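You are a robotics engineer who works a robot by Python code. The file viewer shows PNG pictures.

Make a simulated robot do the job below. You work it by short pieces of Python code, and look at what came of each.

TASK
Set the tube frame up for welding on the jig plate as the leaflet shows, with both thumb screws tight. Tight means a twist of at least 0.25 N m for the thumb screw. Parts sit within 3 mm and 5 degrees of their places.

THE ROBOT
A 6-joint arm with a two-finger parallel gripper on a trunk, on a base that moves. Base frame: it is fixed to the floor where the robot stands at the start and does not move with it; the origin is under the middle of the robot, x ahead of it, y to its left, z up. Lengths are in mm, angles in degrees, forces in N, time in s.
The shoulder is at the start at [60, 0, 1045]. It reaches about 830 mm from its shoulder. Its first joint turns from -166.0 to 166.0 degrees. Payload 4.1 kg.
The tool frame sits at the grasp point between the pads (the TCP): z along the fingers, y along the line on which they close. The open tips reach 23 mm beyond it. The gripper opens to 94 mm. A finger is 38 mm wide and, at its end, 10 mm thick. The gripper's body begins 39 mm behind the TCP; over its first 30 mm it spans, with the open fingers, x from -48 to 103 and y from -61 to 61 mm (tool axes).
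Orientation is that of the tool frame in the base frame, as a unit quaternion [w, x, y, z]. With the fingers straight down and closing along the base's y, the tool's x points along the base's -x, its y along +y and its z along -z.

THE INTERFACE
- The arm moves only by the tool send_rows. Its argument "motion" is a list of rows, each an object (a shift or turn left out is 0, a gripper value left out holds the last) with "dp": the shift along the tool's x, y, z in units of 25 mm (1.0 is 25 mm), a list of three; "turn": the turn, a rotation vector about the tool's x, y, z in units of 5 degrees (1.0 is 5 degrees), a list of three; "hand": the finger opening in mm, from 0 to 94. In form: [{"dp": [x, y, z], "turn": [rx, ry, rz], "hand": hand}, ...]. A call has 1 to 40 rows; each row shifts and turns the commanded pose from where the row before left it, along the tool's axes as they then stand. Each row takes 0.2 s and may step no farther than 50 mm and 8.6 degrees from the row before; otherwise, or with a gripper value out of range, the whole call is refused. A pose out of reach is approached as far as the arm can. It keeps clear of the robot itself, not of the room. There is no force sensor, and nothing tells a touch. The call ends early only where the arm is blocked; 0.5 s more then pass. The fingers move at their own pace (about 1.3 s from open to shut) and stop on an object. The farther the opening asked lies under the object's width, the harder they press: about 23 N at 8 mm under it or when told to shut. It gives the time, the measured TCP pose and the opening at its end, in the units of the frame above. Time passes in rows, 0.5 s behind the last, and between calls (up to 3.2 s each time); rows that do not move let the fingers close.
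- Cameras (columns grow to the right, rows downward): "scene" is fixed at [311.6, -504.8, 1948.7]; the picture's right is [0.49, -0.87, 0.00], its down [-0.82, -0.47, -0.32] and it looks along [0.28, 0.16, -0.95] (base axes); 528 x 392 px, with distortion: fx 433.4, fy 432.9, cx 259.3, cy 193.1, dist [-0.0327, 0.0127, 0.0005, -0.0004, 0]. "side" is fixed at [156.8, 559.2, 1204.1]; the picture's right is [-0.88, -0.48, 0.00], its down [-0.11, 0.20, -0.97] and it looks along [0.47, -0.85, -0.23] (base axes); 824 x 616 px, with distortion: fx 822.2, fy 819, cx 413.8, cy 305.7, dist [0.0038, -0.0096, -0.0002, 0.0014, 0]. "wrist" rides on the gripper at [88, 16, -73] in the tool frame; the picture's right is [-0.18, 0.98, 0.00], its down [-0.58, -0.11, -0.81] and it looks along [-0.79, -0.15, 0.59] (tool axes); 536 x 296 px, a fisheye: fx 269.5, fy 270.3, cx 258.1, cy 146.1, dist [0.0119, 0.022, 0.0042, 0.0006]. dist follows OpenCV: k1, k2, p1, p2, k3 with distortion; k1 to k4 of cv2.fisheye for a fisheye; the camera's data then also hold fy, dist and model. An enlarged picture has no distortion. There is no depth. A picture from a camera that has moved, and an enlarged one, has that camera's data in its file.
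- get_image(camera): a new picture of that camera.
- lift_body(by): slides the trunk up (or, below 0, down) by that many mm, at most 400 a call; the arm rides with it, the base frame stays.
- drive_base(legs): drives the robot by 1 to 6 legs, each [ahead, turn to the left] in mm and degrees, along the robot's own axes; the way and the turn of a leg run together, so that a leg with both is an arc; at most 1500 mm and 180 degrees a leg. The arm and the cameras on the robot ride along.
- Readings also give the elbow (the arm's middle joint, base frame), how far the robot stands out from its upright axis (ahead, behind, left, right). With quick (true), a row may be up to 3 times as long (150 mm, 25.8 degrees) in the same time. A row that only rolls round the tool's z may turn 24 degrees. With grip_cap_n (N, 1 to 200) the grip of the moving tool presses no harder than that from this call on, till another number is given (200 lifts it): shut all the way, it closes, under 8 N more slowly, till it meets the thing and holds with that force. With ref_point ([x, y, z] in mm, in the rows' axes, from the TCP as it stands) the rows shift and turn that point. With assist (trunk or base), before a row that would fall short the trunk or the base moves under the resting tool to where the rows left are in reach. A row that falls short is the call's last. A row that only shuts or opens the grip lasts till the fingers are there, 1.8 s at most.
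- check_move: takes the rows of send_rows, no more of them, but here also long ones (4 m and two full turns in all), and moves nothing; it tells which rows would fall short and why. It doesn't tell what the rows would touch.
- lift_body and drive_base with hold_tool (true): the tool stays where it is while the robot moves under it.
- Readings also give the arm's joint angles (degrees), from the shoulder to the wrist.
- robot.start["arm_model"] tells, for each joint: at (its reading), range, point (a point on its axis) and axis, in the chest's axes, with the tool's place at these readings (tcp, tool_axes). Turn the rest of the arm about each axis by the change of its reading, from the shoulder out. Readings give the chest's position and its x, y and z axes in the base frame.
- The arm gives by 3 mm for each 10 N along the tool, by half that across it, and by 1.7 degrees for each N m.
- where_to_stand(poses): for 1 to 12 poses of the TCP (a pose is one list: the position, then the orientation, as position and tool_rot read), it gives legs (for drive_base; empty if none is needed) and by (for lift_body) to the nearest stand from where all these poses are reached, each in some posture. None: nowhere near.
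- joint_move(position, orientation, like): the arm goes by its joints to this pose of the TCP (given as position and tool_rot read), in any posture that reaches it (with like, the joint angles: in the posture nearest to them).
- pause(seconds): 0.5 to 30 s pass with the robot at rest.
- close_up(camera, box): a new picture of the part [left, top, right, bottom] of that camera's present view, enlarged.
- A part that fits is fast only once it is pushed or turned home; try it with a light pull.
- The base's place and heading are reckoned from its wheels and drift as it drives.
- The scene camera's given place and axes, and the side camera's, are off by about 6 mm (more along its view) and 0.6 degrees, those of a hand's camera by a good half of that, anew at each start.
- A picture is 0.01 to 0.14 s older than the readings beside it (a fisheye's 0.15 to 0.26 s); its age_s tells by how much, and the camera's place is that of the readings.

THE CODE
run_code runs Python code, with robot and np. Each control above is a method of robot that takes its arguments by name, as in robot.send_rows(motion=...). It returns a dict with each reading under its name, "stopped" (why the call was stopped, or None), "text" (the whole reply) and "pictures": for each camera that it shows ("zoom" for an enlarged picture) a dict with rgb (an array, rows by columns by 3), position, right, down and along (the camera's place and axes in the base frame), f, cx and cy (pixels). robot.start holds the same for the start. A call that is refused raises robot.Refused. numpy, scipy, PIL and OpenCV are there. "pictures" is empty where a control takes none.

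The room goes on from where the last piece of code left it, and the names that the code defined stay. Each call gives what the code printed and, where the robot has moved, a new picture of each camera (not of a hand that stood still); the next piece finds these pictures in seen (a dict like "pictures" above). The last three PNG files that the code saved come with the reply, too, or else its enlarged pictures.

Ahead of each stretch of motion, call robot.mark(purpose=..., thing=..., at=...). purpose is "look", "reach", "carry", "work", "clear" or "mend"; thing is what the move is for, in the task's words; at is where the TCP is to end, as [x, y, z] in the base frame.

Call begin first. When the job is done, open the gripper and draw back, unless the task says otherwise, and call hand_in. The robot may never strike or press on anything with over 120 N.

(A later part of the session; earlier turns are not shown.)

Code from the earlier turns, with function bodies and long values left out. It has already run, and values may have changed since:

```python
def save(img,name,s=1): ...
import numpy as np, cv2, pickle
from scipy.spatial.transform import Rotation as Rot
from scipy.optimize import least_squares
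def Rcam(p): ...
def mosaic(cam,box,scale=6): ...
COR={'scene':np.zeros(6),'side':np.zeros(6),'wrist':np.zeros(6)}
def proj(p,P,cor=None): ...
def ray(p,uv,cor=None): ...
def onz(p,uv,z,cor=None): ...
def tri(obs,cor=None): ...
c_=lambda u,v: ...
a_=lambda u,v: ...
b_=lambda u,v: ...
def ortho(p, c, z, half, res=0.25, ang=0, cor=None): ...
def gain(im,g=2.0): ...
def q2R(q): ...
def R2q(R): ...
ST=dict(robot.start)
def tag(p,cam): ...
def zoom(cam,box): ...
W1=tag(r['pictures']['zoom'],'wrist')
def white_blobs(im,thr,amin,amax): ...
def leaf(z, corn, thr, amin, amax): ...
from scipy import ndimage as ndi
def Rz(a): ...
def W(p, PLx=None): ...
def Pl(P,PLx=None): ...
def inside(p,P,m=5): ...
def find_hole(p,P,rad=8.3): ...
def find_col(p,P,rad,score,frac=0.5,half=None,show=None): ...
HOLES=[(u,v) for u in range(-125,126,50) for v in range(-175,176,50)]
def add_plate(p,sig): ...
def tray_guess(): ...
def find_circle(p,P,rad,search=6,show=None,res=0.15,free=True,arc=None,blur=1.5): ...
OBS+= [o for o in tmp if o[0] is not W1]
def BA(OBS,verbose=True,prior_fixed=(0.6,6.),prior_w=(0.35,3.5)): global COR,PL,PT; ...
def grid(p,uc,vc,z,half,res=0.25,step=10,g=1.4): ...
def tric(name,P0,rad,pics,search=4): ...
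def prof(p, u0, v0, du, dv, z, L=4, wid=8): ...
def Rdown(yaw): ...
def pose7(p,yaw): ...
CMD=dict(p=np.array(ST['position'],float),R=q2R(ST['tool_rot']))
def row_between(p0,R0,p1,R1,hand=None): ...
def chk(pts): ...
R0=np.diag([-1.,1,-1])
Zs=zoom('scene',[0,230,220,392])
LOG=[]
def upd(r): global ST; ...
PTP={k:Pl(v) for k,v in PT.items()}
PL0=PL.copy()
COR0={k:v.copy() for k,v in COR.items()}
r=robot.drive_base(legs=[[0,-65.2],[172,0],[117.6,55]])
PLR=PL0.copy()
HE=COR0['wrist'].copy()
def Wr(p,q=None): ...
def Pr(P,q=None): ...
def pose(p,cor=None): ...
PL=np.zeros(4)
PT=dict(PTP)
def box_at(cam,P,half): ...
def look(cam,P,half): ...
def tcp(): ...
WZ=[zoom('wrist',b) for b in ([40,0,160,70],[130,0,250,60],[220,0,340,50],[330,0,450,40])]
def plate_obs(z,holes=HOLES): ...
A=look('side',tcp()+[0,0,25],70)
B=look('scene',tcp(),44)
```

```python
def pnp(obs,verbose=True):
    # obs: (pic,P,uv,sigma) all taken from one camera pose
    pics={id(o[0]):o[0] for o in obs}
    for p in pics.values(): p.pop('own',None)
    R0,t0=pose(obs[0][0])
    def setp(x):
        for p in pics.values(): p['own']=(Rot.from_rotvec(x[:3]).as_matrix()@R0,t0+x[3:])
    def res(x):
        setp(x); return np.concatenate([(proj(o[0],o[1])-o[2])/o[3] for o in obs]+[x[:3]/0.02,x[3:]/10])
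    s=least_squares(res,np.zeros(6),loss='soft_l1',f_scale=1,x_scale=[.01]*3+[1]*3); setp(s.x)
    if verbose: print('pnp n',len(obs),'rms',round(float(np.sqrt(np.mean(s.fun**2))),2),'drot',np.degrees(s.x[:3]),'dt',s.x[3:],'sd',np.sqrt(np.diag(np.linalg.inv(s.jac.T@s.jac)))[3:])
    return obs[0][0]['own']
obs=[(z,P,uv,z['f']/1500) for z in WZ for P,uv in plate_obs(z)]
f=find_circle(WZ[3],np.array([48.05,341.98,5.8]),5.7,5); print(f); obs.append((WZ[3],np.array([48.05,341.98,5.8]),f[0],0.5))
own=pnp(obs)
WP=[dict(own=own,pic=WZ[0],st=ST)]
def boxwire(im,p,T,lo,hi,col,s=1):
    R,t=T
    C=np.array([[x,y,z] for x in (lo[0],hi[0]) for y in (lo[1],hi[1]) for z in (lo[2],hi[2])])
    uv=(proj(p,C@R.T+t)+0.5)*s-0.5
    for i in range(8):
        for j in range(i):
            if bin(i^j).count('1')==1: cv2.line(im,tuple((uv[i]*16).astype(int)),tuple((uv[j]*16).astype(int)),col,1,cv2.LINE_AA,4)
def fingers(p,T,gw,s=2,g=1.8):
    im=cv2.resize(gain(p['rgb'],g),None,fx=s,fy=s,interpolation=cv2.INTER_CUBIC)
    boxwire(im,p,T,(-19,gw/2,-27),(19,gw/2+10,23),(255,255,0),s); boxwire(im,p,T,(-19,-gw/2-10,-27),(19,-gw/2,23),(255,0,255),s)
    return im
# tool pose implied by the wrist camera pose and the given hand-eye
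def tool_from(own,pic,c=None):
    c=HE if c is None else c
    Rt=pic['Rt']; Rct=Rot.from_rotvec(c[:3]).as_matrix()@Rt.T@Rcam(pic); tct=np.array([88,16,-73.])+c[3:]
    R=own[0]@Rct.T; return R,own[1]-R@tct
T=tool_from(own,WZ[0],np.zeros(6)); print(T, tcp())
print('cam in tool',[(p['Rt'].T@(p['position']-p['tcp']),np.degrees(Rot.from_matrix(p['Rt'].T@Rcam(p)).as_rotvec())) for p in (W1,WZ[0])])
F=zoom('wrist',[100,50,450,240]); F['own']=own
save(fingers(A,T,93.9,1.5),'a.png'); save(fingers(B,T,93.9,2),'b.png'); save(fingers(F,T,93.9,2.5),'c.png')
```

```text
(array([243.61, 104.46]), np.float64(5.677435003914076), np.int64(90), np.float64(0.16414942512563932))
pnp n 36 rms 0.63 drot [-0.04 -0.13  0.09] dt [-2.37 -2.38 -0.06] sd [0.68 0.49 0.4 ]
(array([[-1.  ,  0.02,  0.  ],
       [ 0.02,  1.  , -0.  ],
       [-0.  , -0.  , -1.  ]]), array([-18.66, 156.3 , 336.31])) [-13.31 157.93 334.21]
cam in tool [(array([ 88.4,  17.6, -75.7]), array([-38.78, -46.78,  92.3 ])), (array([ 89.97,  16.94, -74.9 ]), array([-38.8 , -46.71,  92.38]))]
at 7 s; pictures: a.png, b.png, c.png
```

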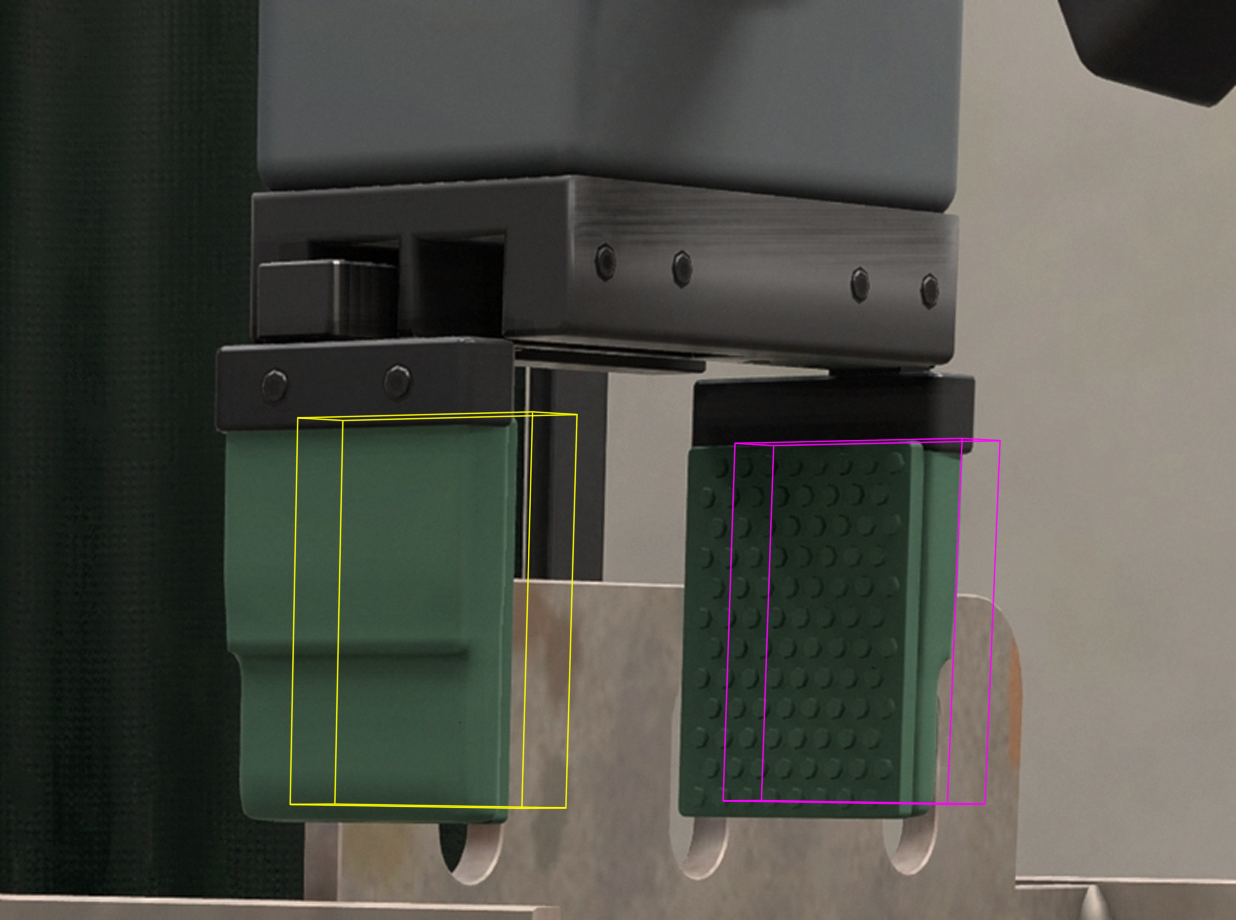

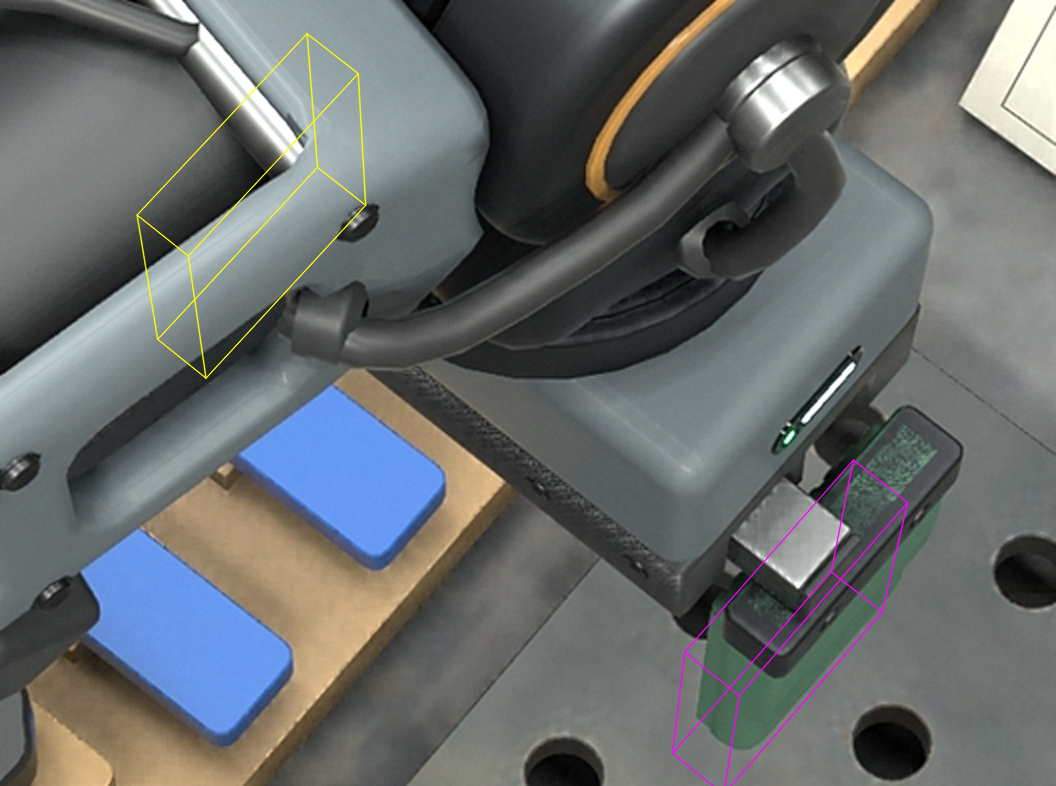

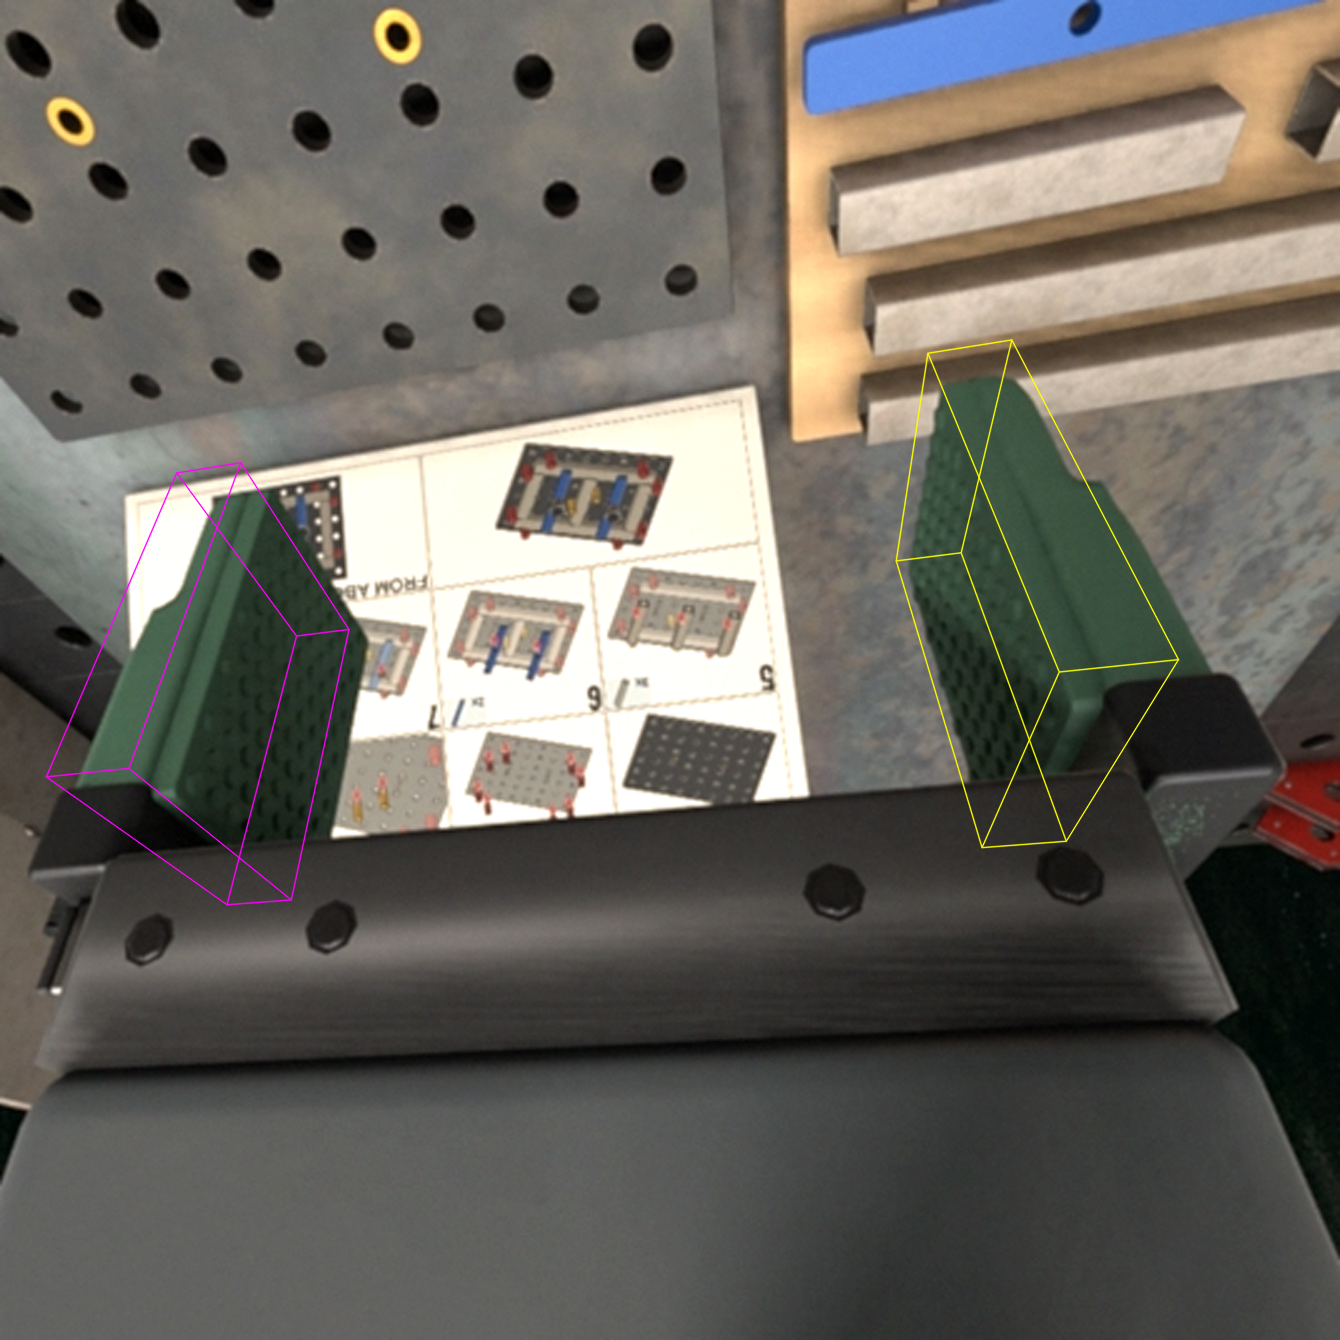

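```python
def px(uv,s): return (np.array(uv,float)+0.5)/s-0.5
FA=[zoom('wrist',b) for b in ([110,190,210,250],[310,180,420,240],[100,80,200,190],[340,50,440,180])]
for z in FA: z['own']=own
scr={}
for n,a,f_ in [('s+2',(605,262),(1070,876)),('s+1',(682,269),(834,891)),('s-1',(860,285),(331,926)),('s-2',(929,291),(149,939))]:
    P,e=tri([(A,px(a,1.5)),(F,px(f_,2.5))]); scr[n]=P; print(n,P,e,(P-T[1])@T[0])
for n,b in [('s-1',(540,486)),('s-2',(637,567))]:
    print(n,proj(B,scr[n])*2+0.5,b)
for n,a,f_ in [('padR top near',(908,444),(176,800)),('padR tip near',(900,817),(276,492)),('padR tip far',(679,817),(366,622))]:
    P,e=tri([(A,px(a,1.5)),(F,px(f_,2.5))]); print(n,P,e,(P-T[1])@T[0])
save(np.vstack([np.hstack([gain(z['rgb'],2.2) for z in FA[:2]]),np.hstack([gain(z['rgb'],2.2) for z in FA[2:]])]),'a.png',1.2)
```

```text
s+2 [-37.15 198.43 382.51] [0.04, 0.04] [ 19.15  41.72 -46.3 ]
s+1 [-37.43 180.45 382.44] [0.04, 0.04] [ 19.06  23.74 -46.22]
s-1 [-37.92 136.52 382.4 ] [0.17, 0.17] [ 18.65 -20.19 -46.17]
s-2 [-38.03 118.39 382.42] [0.28, 0.28] [ 18.39 -38.31 -46.17]
s-1 [542.99 489.76] (540, 486)
s-2 [644.14 567.86] (637, 567)
padR top near [-29.94 109.53 362.59] [0.03, 0.03] [ 10.21 -47.   -26.31]
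padR tip near [-31.25 110.75 311.45] [0.24, 0.24] [ 11.75 -45.79  24.83]
padR tip far [  3.89 110.98 310.2 ] [1.63, 1.63] [-23.37 -44.84  26.22]
at 7 s; pictures: a.png
```

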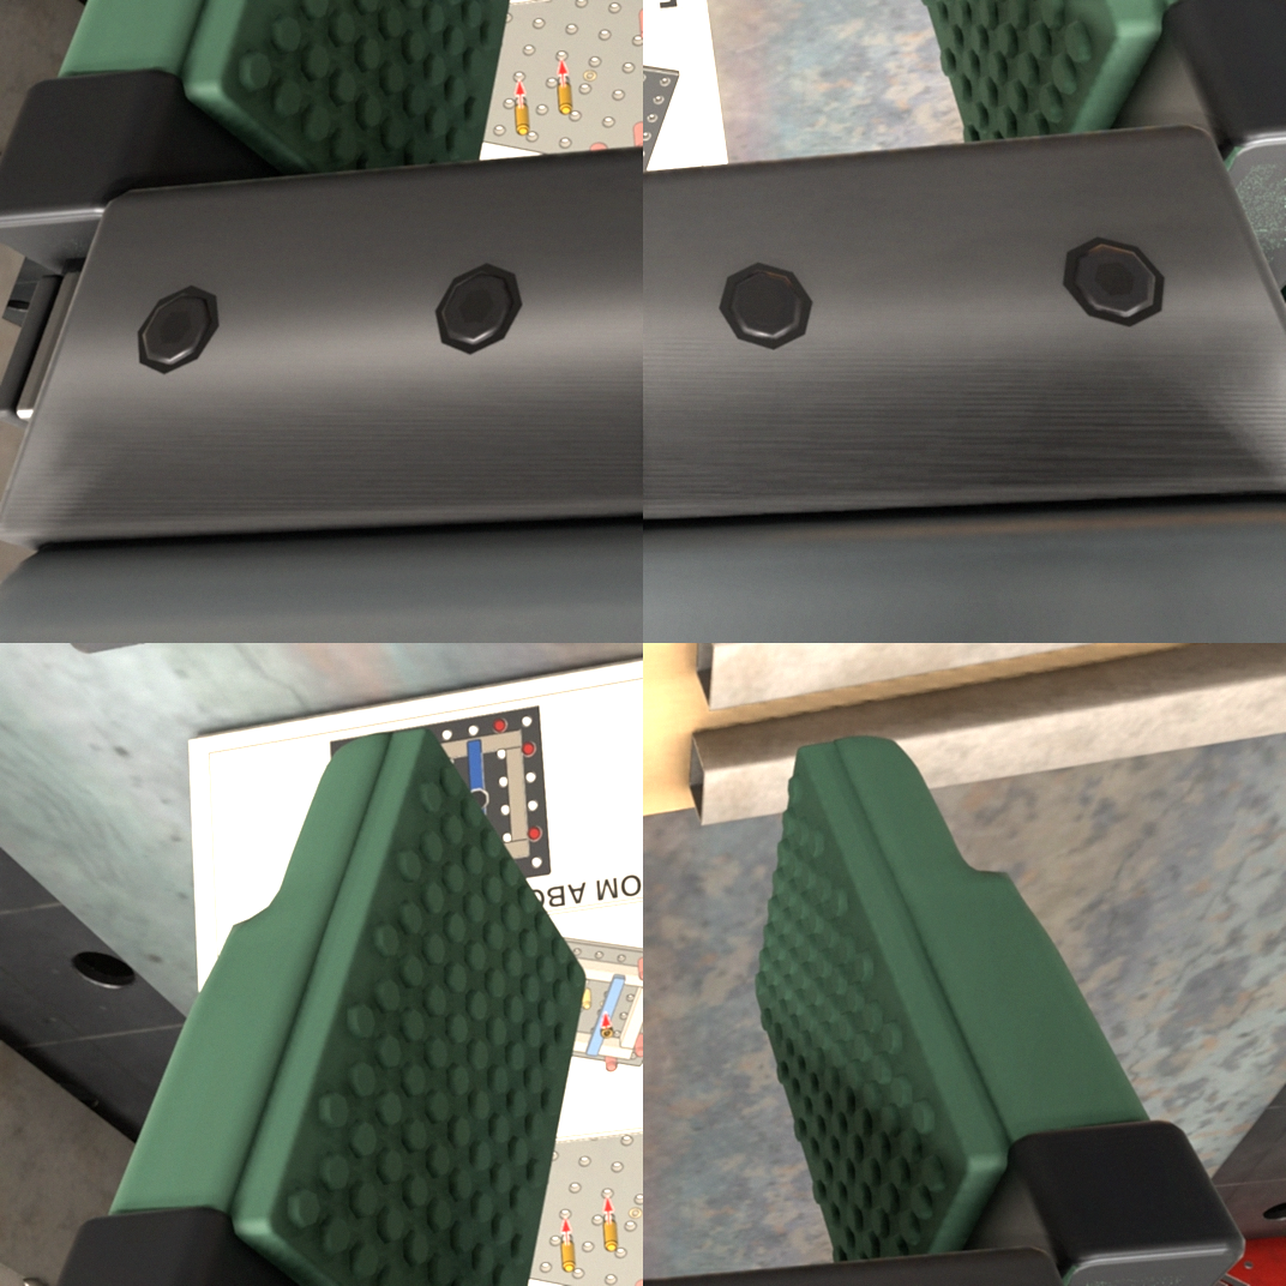

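```python
np.set_printoptions(precision=3,suppress=True,linewidth=170)
D0=np.diag([-1.,1,-1])
def Rd(yaw): return Rz(yaw)@D0
def ypr(R): # tilt about u, v and yaw, in degrees
    M=R@D0; yaw=np.degrees(np.arctan2(M[1,0]-M[0,1],M[0,0]+M[1,1])); t=np.degrees(Rot.from_matrix(M@Rz(-yaw)).as_rotvec()); return np.array([t[0],t[1],yaw])
RCT=Rot.from_rotvec(np.radians([-38.79,-46.745,92.34])).as_matrix(); TCT=np.array([94.7,14.3,-74.8])
def tool_of(own): 
    R=own[0]@RCT.T; return R,own[1]-R@TCT
def Rread(): return Rz(PLR[3]).T@q2R(ST['tool_rot'])
print('pnp',ypr(tool_of(own)[0]),tool_of(own)[1],'read',ypr(Rread()),tcp())
CMD=dict(p=np.array([-12.3,157.9,334.4]),yaw=-1.25,hand=94.); CMD['R']=Rd(CMD['yaw'])
def plan(wps,blend=35,acc=700,v0=0):
    # wps: dicts p, yaw, hand, v (limit on the way to it), b (blend at it)
    P=[CMD['p']]+[np.array(w['p'],float) for w in wps]; Y=[CMD['yaw']]; Hd=[CMD['hand']]; V=[]
    for w in wps: Y.append(w.get('yaw',Y[-1])); Hd.append(w.get('hand',Hd[-1])); V.append(w.get('v',240))
    Q=[np.append(p,[y,h]) for p,y,h in zip(P,Y,Hd)]; n=len(Q); L=[max(np.linalg.norm(P[i+1]-P[i]),1e-3) for i in range(n-1)]
    B=[0]+[min(wps[i-1].get('b',blend),L[i-1]*(0.5 if i>1 else 0.95),L[i]*(0.5 if i<n-2 else 0.95)) for i in range(1,n-1)]+[0]
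    pts=[];vl=[]
    for i in range(n-1):
        a=Q[i]+(Q[i+1]-Q[i])*B[i]/L[i]; b=Q[i+1]-(Q[i+1]-Q[i])*B[i+1]/L[i]
        m=max(2,int(np.linalg.norm((b-a)[:4])/0.5)+2)
        pts+=list(np.linspace(a,b,m)[:-1]); vl+=[V[i]]*(m-1)
        if i<n-2 and B[i+1]>0:
            c=Q[i+1]+(Q[i+2]-Q[i+1])*B[i+1]/L[i+1]; m=int(B[i+1]*4)+3
            for t in np.linspace(0,1,m)[:-1]: pts.append((1-t)**2*b+2*t*(1-t)*Q[i+1]+t*t*c); vl.append(V[i]*(1-t)+V[i+1]*t)
    pts.append(Q[-1]); vl.append(V[-1]); pts=np.array(pts); vl=np.array(vl,float)
    d=np.diff(pts,axis=0); ds=np.maximum(np.maximum(np.linalg.norm(d[:,:3],axis=1),np.abs(d[:,3])*240/41),1e-6)
    v=vl.copy(); v[0]=25; v[-1]=min(v[-1],15)
    for i in range(1,len(v)): v[i]=min(v[i],np.sqrt(v[i-1]**2+2*acc*ds[i-1]))
    for i in range(len(v)-2,-1,-1): v[i]=min(v[i],np.sqrt(v[i+1]**2+2*acc*ds[i]))
    t=np.concatenate([[0],np.cumsum(ds/((v[1:]+v[:-1])/2))]); N=max(1,int(np.ceil(t[-1]/0.2)))
    return np.array([[np.interp(x,t,pts[:,k]) for k in range(5)] for x in np.linspace(0,t[-1],N+1)[1:]])
def rows_of(S):
    p,R=CMD['p'],CMD['R']; rows=[]
    for s in S:
        R1=Rd(s[3]); rows.append(row_between(p,R,s[:3],R1,np.clip(s[4],0,94))); p,R=s[:3],R1
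    return rows
def run(S,**kw):
    global seen
    S=np.array(S,float)
    for i in range(0,len(S),40):
        s=S[i:i+40]; r=robot.send_rows(motion=rows_of(s),**kw)
        CMD.update(p=s[-1,:3].copy(),yaw=s[-1,3],hand=s[-1,4],R=Rd(s[-1,3])); upd(r)
        if r['pictures']: seen=r['pictures']
        if r['stopped']: print('STOPPED',r['text']); raise RuntimeError('stopped')
    print('t',ST['t'],'cmd',CMD['p'],CMD['yaw'],'read-cmd',tcp()-CMD['p'],ypr(Rread()),'grip',ST['grip_width'],'chest z',ST['chest position'][2])
    return r
def go(*wps,**kw):
    pk={k:kw.pop(k) for k in ('blend','acc') if k in kw}
    return run(plan(list(wps),**pk),**kw)
def grip(h,**kw): return run([np.append(CMD['p'],[CMD['yaw'],h])],**kw)
def mark(purpose,thing,p): robot.mark(purpose=purpose,thing=thing,at=[round(float(x),1) for x in Wr(p)])
def check(*wps):
    p,R=CMD['p'],CMD['R']; rows=[]
    for q,y in wps: rows.append(row_between(p,R,np.array(q,float),Rd(y))); p,R=np.array(q,float),Rd(y)
    return robot.check_move(motion=rows)['text']
print(check(((-118,285,130),0),((-118,285,27),0),((-118,285,130),0),((125,-125,130),0),((125,-125,40),0),((75,-175,130),0),((-125,125,130),0),((-125,125,40),0)))
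print(check(((100,400,130),90),((222,430,120),90),((222,430,10),90),((106,530,10),90),((-118,595,27),0)))
S=plan([dict(p=(-118,285,140),yaw=0,hand=44),dict(p=(-118,285,68))],blend=50); print(len(S))
mark('reach','red stop pin',(-118,285,27))
r=run(S); print(r['text'], r['pictures'].keys())
```

```text
pnp [ 0.014 -0.223 -1.189] [-11.948 157.887 334.501] read [ 0.     0.    -1.253] [-13.306 157.93  334.212]
every row is in reach
every row is in reach
9
t 9.2 cmd [-118.  285.   68.] 0.0 read-cmd [-3.444  0.358 -0.088] [-0.114 -0.01   0.013] grip 44.8 chest z 1045.2
t: 9.2
position: [478.1, -236.5, 954.3]
tool_rot: [0.0, 0.089, 0.996, -0.001]
grip_width: 44.8
joint angles: [-11.4, -4.9, 0.0, 143.5, -0.2, 41.4, 10.4]
elbow: [228.1, -237.1, 1357.7]
joints allow a turn about the tool's z of: [160.0, -180.0]
trunk travel left (down, up): [-475.0, 115.0]
robot x, y, heading: [159.4, -221.5, -11.1]
stands out: [365.0, 255.0, 268.0, 268.0]
chest position: [159.9, -225.5, 1045.2]
chest axes: [[0.9802, -0.198, 0.0002], [0.198, 0.9802, -0.0001], [-0.0001, 0.0001, 1.0]] dict_keys([])
at 9 s; pictures: scene, wrist, side
```

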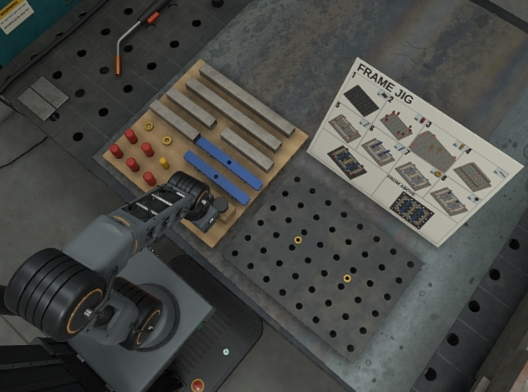

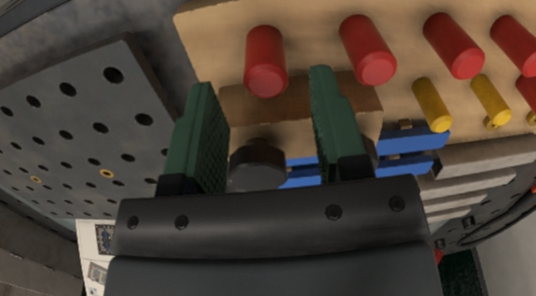

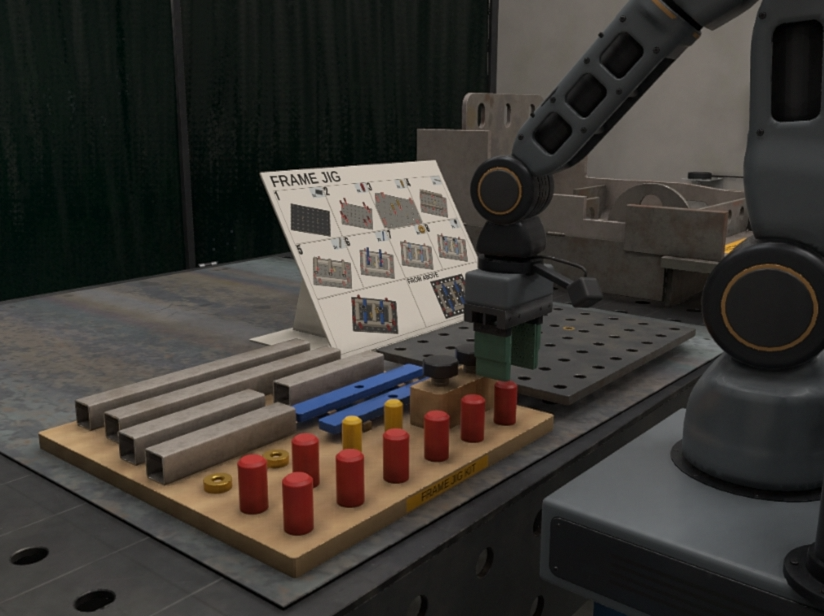

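```python
def cam_of(T): return T[0]@RCT, T[1]+T[0]@TCT
WBASE=dict(robot.start['pictures']['wrist'],cam='wrist')
def wzoom(box,own):
    z=zoom('wrist',box); z['own']=own; return z
def box_at(cam,P,half,own=None):
    base=dict(WBASE,own=own) if cam=='wrist' else dict(robot.start['pictures'][cam],cam=cam)
    c=proj(base,np.array(P,float)); H,Wd=base['rgb'].shape[:2]; hy=half*(H/Wd if cam!='wrist' else 1)
    x=np.clip(c[0],half,Wd-half); y=np.clip(c[1],hy,H-hy)
    return [x-half,y-hy,x+half,y+hy]
PINS={k:(PTP[k],9.3 if k[0]=='r' else 6.6) for k in PTP}   # pin tops standing now
FREE=set(HOLES)
def hidden(T,own,P,gw,m=0):
    # does the sight line cross the fingers or the body?
    a=(own[1]-T[1])@T[0]; b=(P-T[1])@T[0]; s=a+np.linspace(0,1,200)[:,None]*(b-a)
    return bool(np.any(((np.abs(s[:,0])<20+m)&(np.abs(s[:,1])<gw/2+15+m)&(s[:,2]<24+m)&(s[:,2]>-40)&((np.abs(s[:,1])>gw/2-1-m)))|((np.abs(s[:,0])<27+m)&(np.abs(s[:,1])<48+m)&(s[:,2]<-37+m))))
def measure(T0=None,boxes=None,verbose=True,extra=None):
    T=T0 or (CMD['R'],CMD['p']); own=cam_of(T)
    boxes=boxes or ([0,0,150,150],[110,0,270,130],[250,0,410,130],[386,0,536,150])
    Zs=[wzoom(b,own) for b in boxes]
    for it in range(2):
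        obs=[]
        for z in Zs:
            z['own']=own
            for h in FREE:
                P=np.array([h[0],h[1],-0.25]); d=P-own[1]
                if -d[2]/np.linalg.norm(d)<0.4 or hidden(T,own,P,ST['grip_width'],3): continue
                uv=find_hole(z,P*[1,1,0])
                if uv is not None: obs.append((z,P,uv,z['f']*0.2/np.linalg.norm(d)))
            for k,(P,rad) in list(PINS.items())+list((extra or {}).items()):
                d=P-own[1]
                if -d[2]/np.linalg.norm(d)<0.35 or hidden(T,own,P,ST['grip_width'],3) or not all(inside(z,P+np.array(e)) for e in [(13,0,0),(-13,0,0),(0,13,0),(0,-13,0)]): continue
                f=find_circle(z,P,rad,4 if it==0 else 1.5,blur=2)
                if f and f[2]>72 and f[3]<0.15 and abs(f[1]-rad)<0.45: obs.append((z,P,f[0],z['f']*0.12/np.linalg.norm(d)))
        if len(obs)<4: print('few',len(obs)); return None,Zs
        def res(x):
            o=(Rot.from_rotvec(x[:3]).as_matrix()@own[0],own[1]+x[3:])
            for z in Zs: z['own']=o
            return np.concatenate([(proj(z,P)-uv)/sg for z,P,uv,sg in obs]+[x[:3]/0.005,x[3:]/5])
        s=least_squares(res,np.zeros(6),loss='cauchy' if it else 'soft_l1',f_scale=1.5,x_scale=[.01]*3+[1]*3); res(s.x); own=Zs[0]['own']; T=tool_of(own)
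    g=Zs[0]; Tg=tool_of((Rz(PLR[3]).T@Rcam(g),Pr(g['position'])))
    MEAS.append(dict(T=T,own=own,cmd=dict(CMD),st=ST,Tg=Tg,n=len(obs)))
    if verbose: print('n',len(obs),'med',round(float(np.median(np.abs(s.fun))),2),'true-cmd',T[1]-CMD['p'],'ypr',ypr(T[0]),'| true-read',T[1]-tcp(),'| true-camgiven',T[1]-Tg[1],ypr(Tg[0]))
    return T,Zs
MEAS=[]
T,Zs=measure()
A=look('side',T[1]+[0,0,-5],70); F=wzoom([150,0,390,200],Zs[0]['own'])
save(fingers(A,T,44,1.5),'a.png'); save(fingers(F,T,44,2.2),'b.png')
```

```text
n 13 med 0.22 true-cmd [-0.245 -0.837  0.491] ypr [-0.066 -0.157 -0.085] | true-read [ 3.199 -1.195  0.579] | true-camgiven [-4.437 -2.466  2.849] [-0.102 -0.002  0.007]
at 9 s; pictures: a.png, b.png
```

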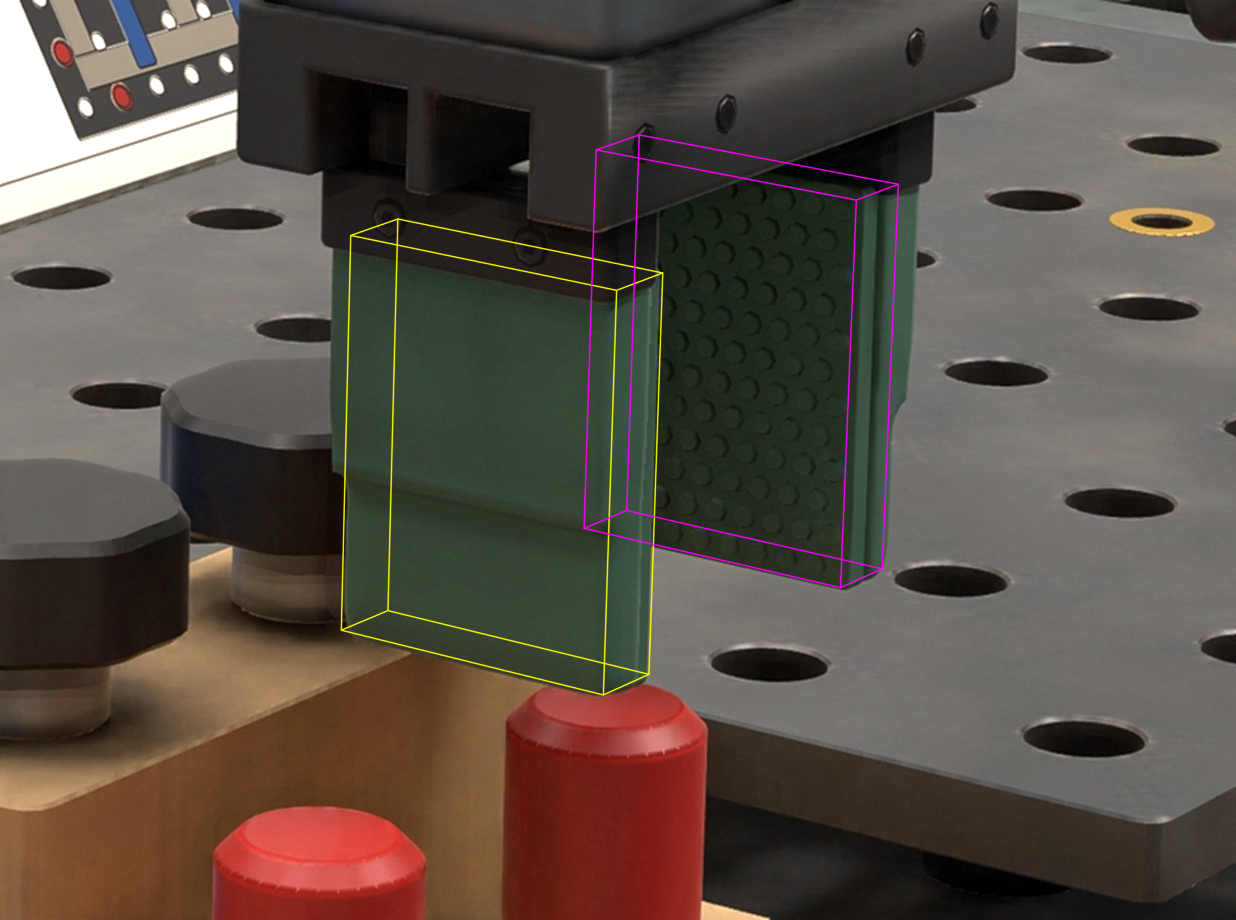

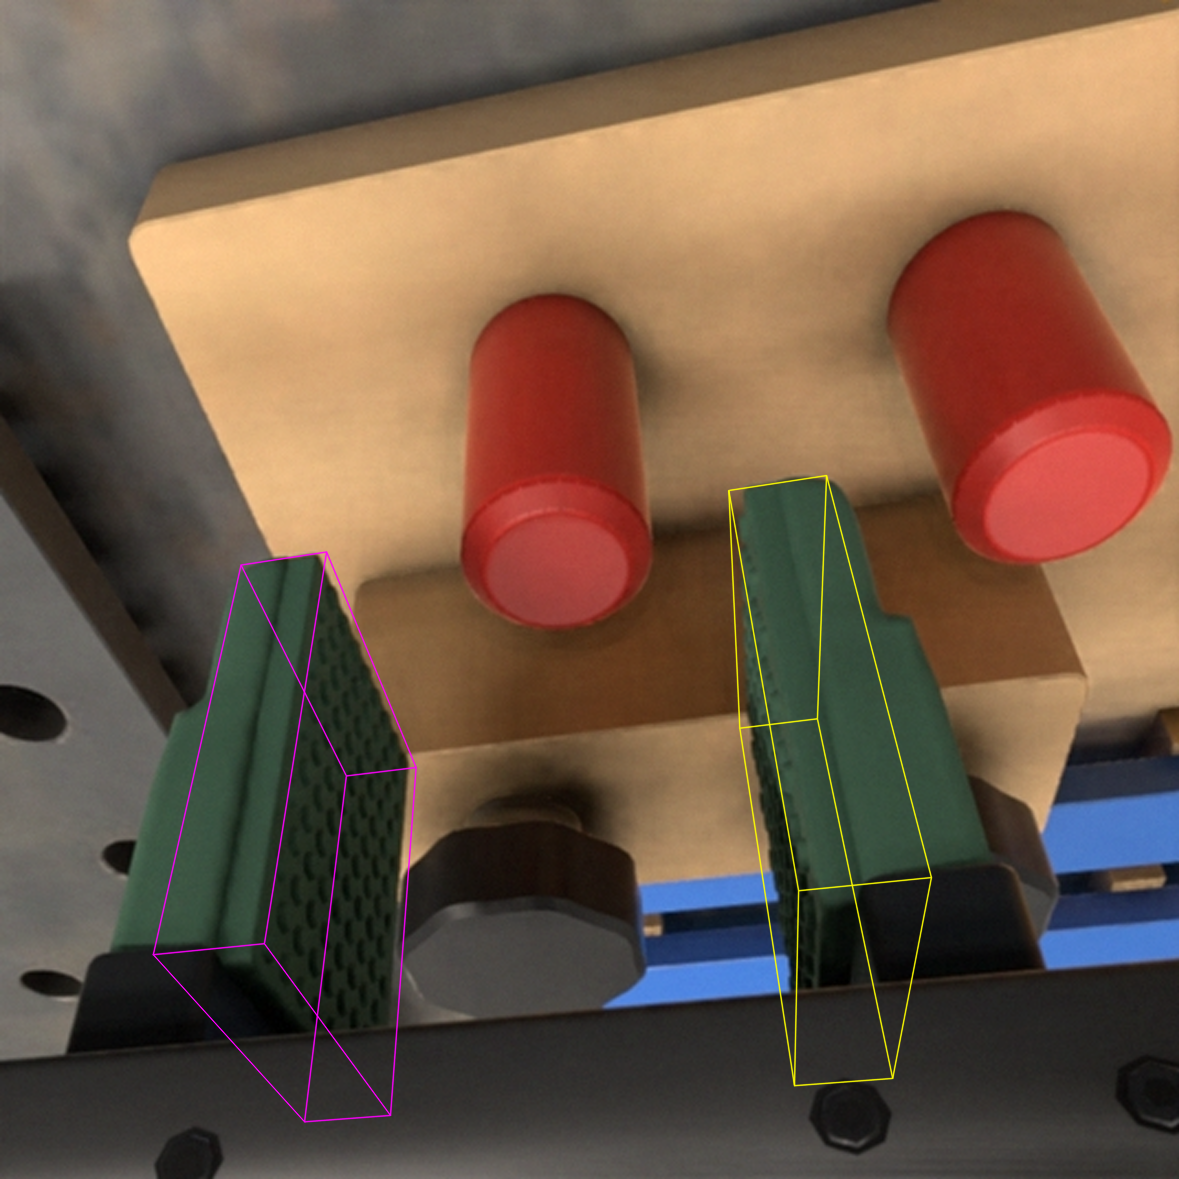

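```python
TCT=np.array([94.7,14.0,-74.8])
CMD['p']=CMD['p']+[-0.25,-0.55,0.5]
p=PTP['r5']
go(dict(p=(p[0],p[1],27),v=120))
grip(14)
PINS.pop('r5')
mark('carry','red stop pin',(-75,175,41))
go(dict(p=(p[0],p[1],50),v=70,b=5),dict(p=(p[0],p[1],130)),dict(p=(-75,175,130)),dict(p=(-75,175,68)),blend=30)
T,Zs=measure()
A=look('side',T[1]+[0,0,-30],70); F=wzoom([150,0,390,200],Zs[0]['own'])
save(fingers(A,T,24,1.5),'a.png'); save(fingers(F,T,24,2.2),'b.png')
```

```text
t 10.1 cmd [-117.881  284.986   27.   ] 0.0 read-cmd [-2.058  2.167  0.012] [-0.114 -0.01  -0.102] grip 44.8 chest z 1045.2
t 11.1 cmd [-117.881  284.986   27.   ] 0.0 read-cmd [-2.04   2.069  0.112] [-0.114 -0.01  -0.102] grip 24.7 chest z 1045.2
t 13.2 cmd [-75. 175.  68.] 0.0 read-cmd [-2.325 -1.284 -1.288] [-0.114 -0.01  -0.102] grip 24.7 chest z 1045.2
n 18 med 0.09 true-cmd [ 1.643 -0.391  1.575] ypr [-0.089 -0.175 -0.1  ] | true-read [3.968 0.893 2.863] | true-camgiven [-3.42  -2.833  3.873] [-0.073 -0.043 -0.033]
at 13 s; pictures: scene, wrist, side, a.png, b.png
```

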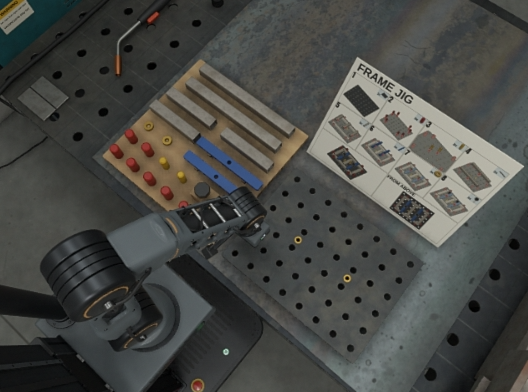

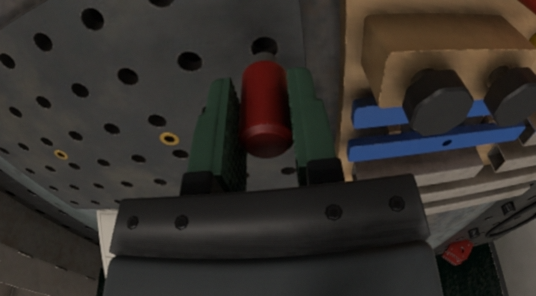

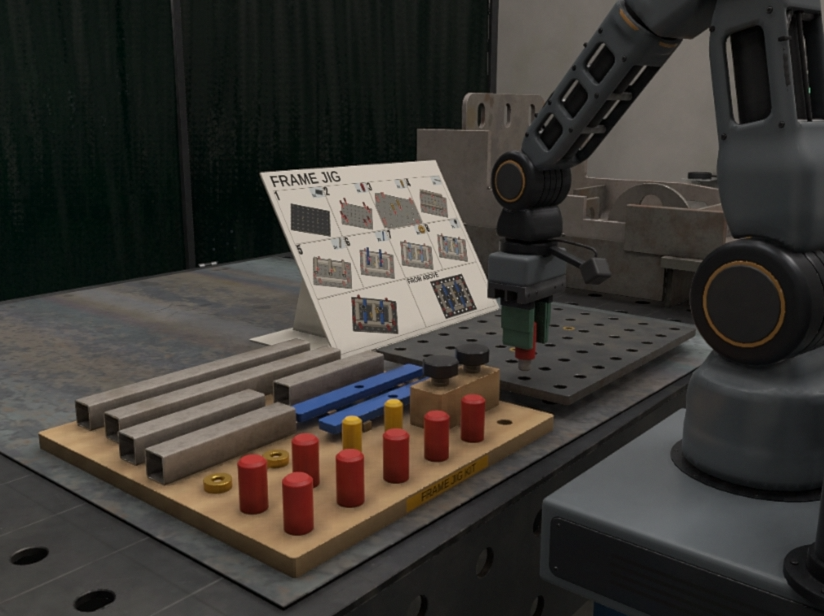

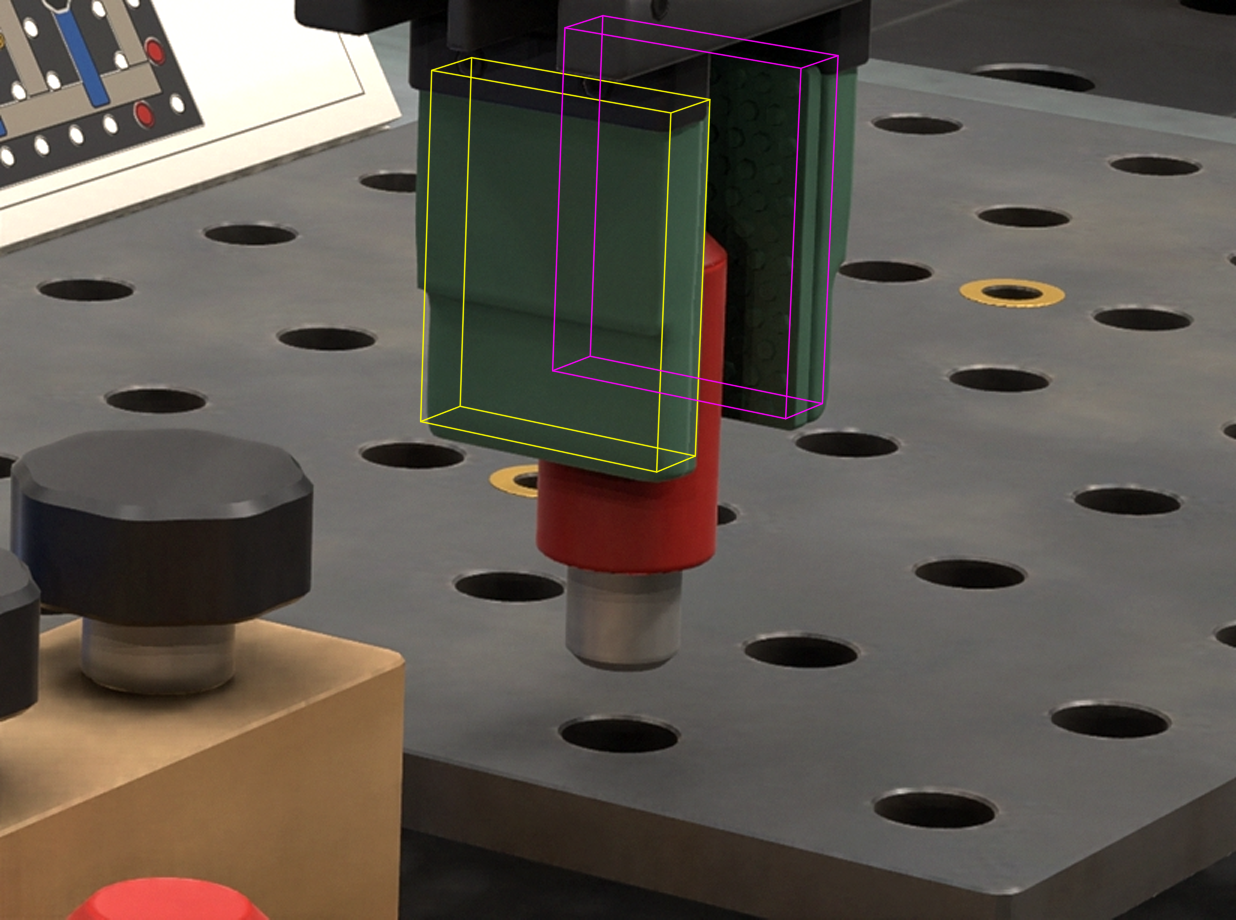

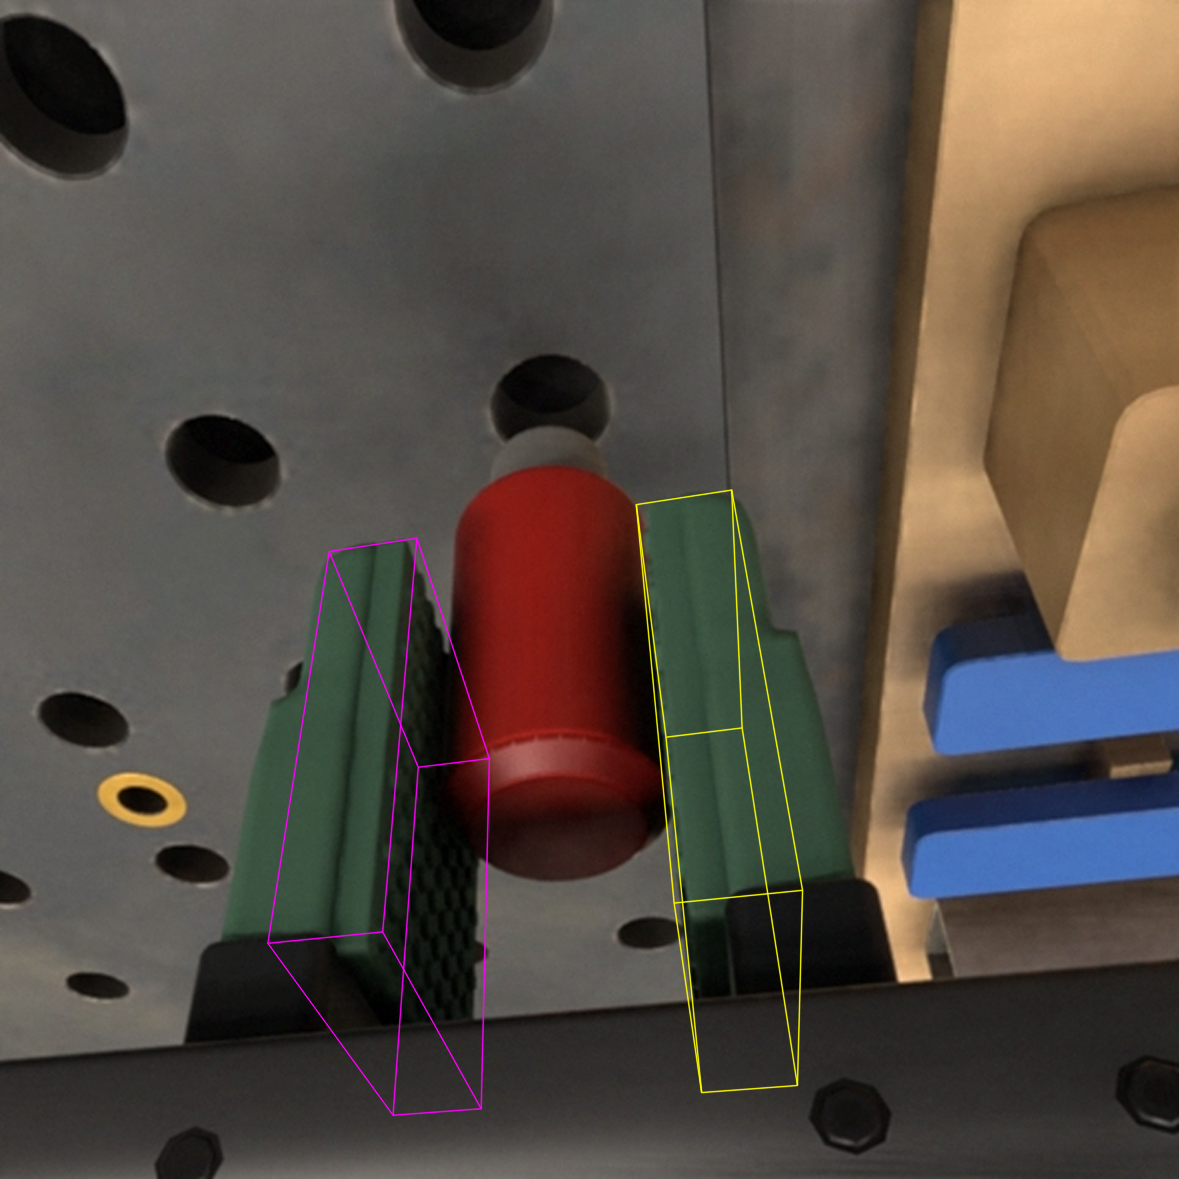

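```python
r=robot.get_image(camera='wrist'); print(r['text'])
T,Zs=measure()
def circ(im,p,C,rad,col,s,R=np.eye(3)):
    th=np.linspace(0,2*np.pi,73); P=np.array(C)+rad*(np.stack([np.cos(th),np.sin(th),0*th],-1)@R.T)
    uv=(proj(p,P)+0.5)*s-0.5; cv2.polylines(im,[(uv*16).astype(np.int32)],True,col,1,cv2.LINE_AA,4)
def up(p,s,g=1.8): return cv2.resize(gain(p['rgb'],g),None,fx=s,fy=s,interpolation=cv2.INTER_CUBIC)
def cyl_off(p,C,rad,z0,z1,win=2.5):
    # silhouette of an upright cylinder: sideways offset, radius and direction
    R,t=pose(p); C=np.array([C[0],C[1],0.]); d=C-t; d[2]=0; D=np.linalg.norm(d); d/=D; n=np.array([-d[1],d[0],0]); e=[]
    for sg in (1,-1):
        s=np.arange(-win,win,0.03)+sg*rad; zz=np.linspace(z0,z1,25)
        P=C+s[:,None,None]*n+zz[None,:,None]*np.array([0,0,1.]); uv=proj(p,P).astype(np.float32)
        im=cv2.remap(p['rgb'].astype(np.float32),uv[...,0],uv[...,1],cv2.INTER_CUBIC).mean(1)
        g=np.linalg.norm(ndi.gaussian_filter1d(im,3,axis=0,order=1),axis=1); e.append(s[g.argmax()])
    return (e[0]+e[1])/2,(e[0]-e[1])/2,n[:2]
A=look('side',T[1]+[0,0,-30],70); F=wzoom([205,50,325,170],Zs[0]['own']); B=look('scene',T[1]+[0,0,-40],44)
z=T[1][2]
o=[cyl_off(A,T[1],12,z-39,z-32),cyl_off(A,T[1],7.8,z-52,z-46),cyl_off(F,T[1],12,z-38,z-32)]; print(o)
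x=np.linalg.solve(np.array([o[0][2],o[2][2]]),[o[0][0],o[2][0]]); print('pin - tcp',x,'pin',T[1][:2]+x)
ims=[]
for p,s in ((A,1.5),(F,2),(B,2)):
    im=fingers(p,T,24,s); C=np.append(T[1][:2]+x,0)
    for dz,rad in ((5,9.3),(2,12),(-41,12),(-53,7.8),(-55,6)): circ(im,p,C+[0,0,z+dz],rad,(0,255,0),s)
    circ(im,p,[-75,175,0],8.3,(0,255,255),s); ims.append(im)
for im,n in zip(ims,'abc'): save(im,n+'.png')
```

```text
taken
n 18 med 0.1 true-cmd [ 1.645 -0.39   1.581] ypr [-0.089 -0.172 -0.1  ] | true-read [3.971 0.894 2.869] | true-camgiven [-3.417 -2.833  3.879] [-0.073 -0.043 -0.033]
[(np.float64(-1.165000000000008), np.float64(12.434999999999997), array([0.857, 0.516])), (np.float64(-1.0600000000000094), np.float64(7.889999999999999), array([0.857, 0.516])), (np.float64(-0.34000000000001407), np.float64(12.389999999999997), array([0.149, 0.989]))]
pin - tcp [-1.268 -0.153] pin [-74.623 174.457]
at 13 s; pictures: a.png, b.png, c.png
```

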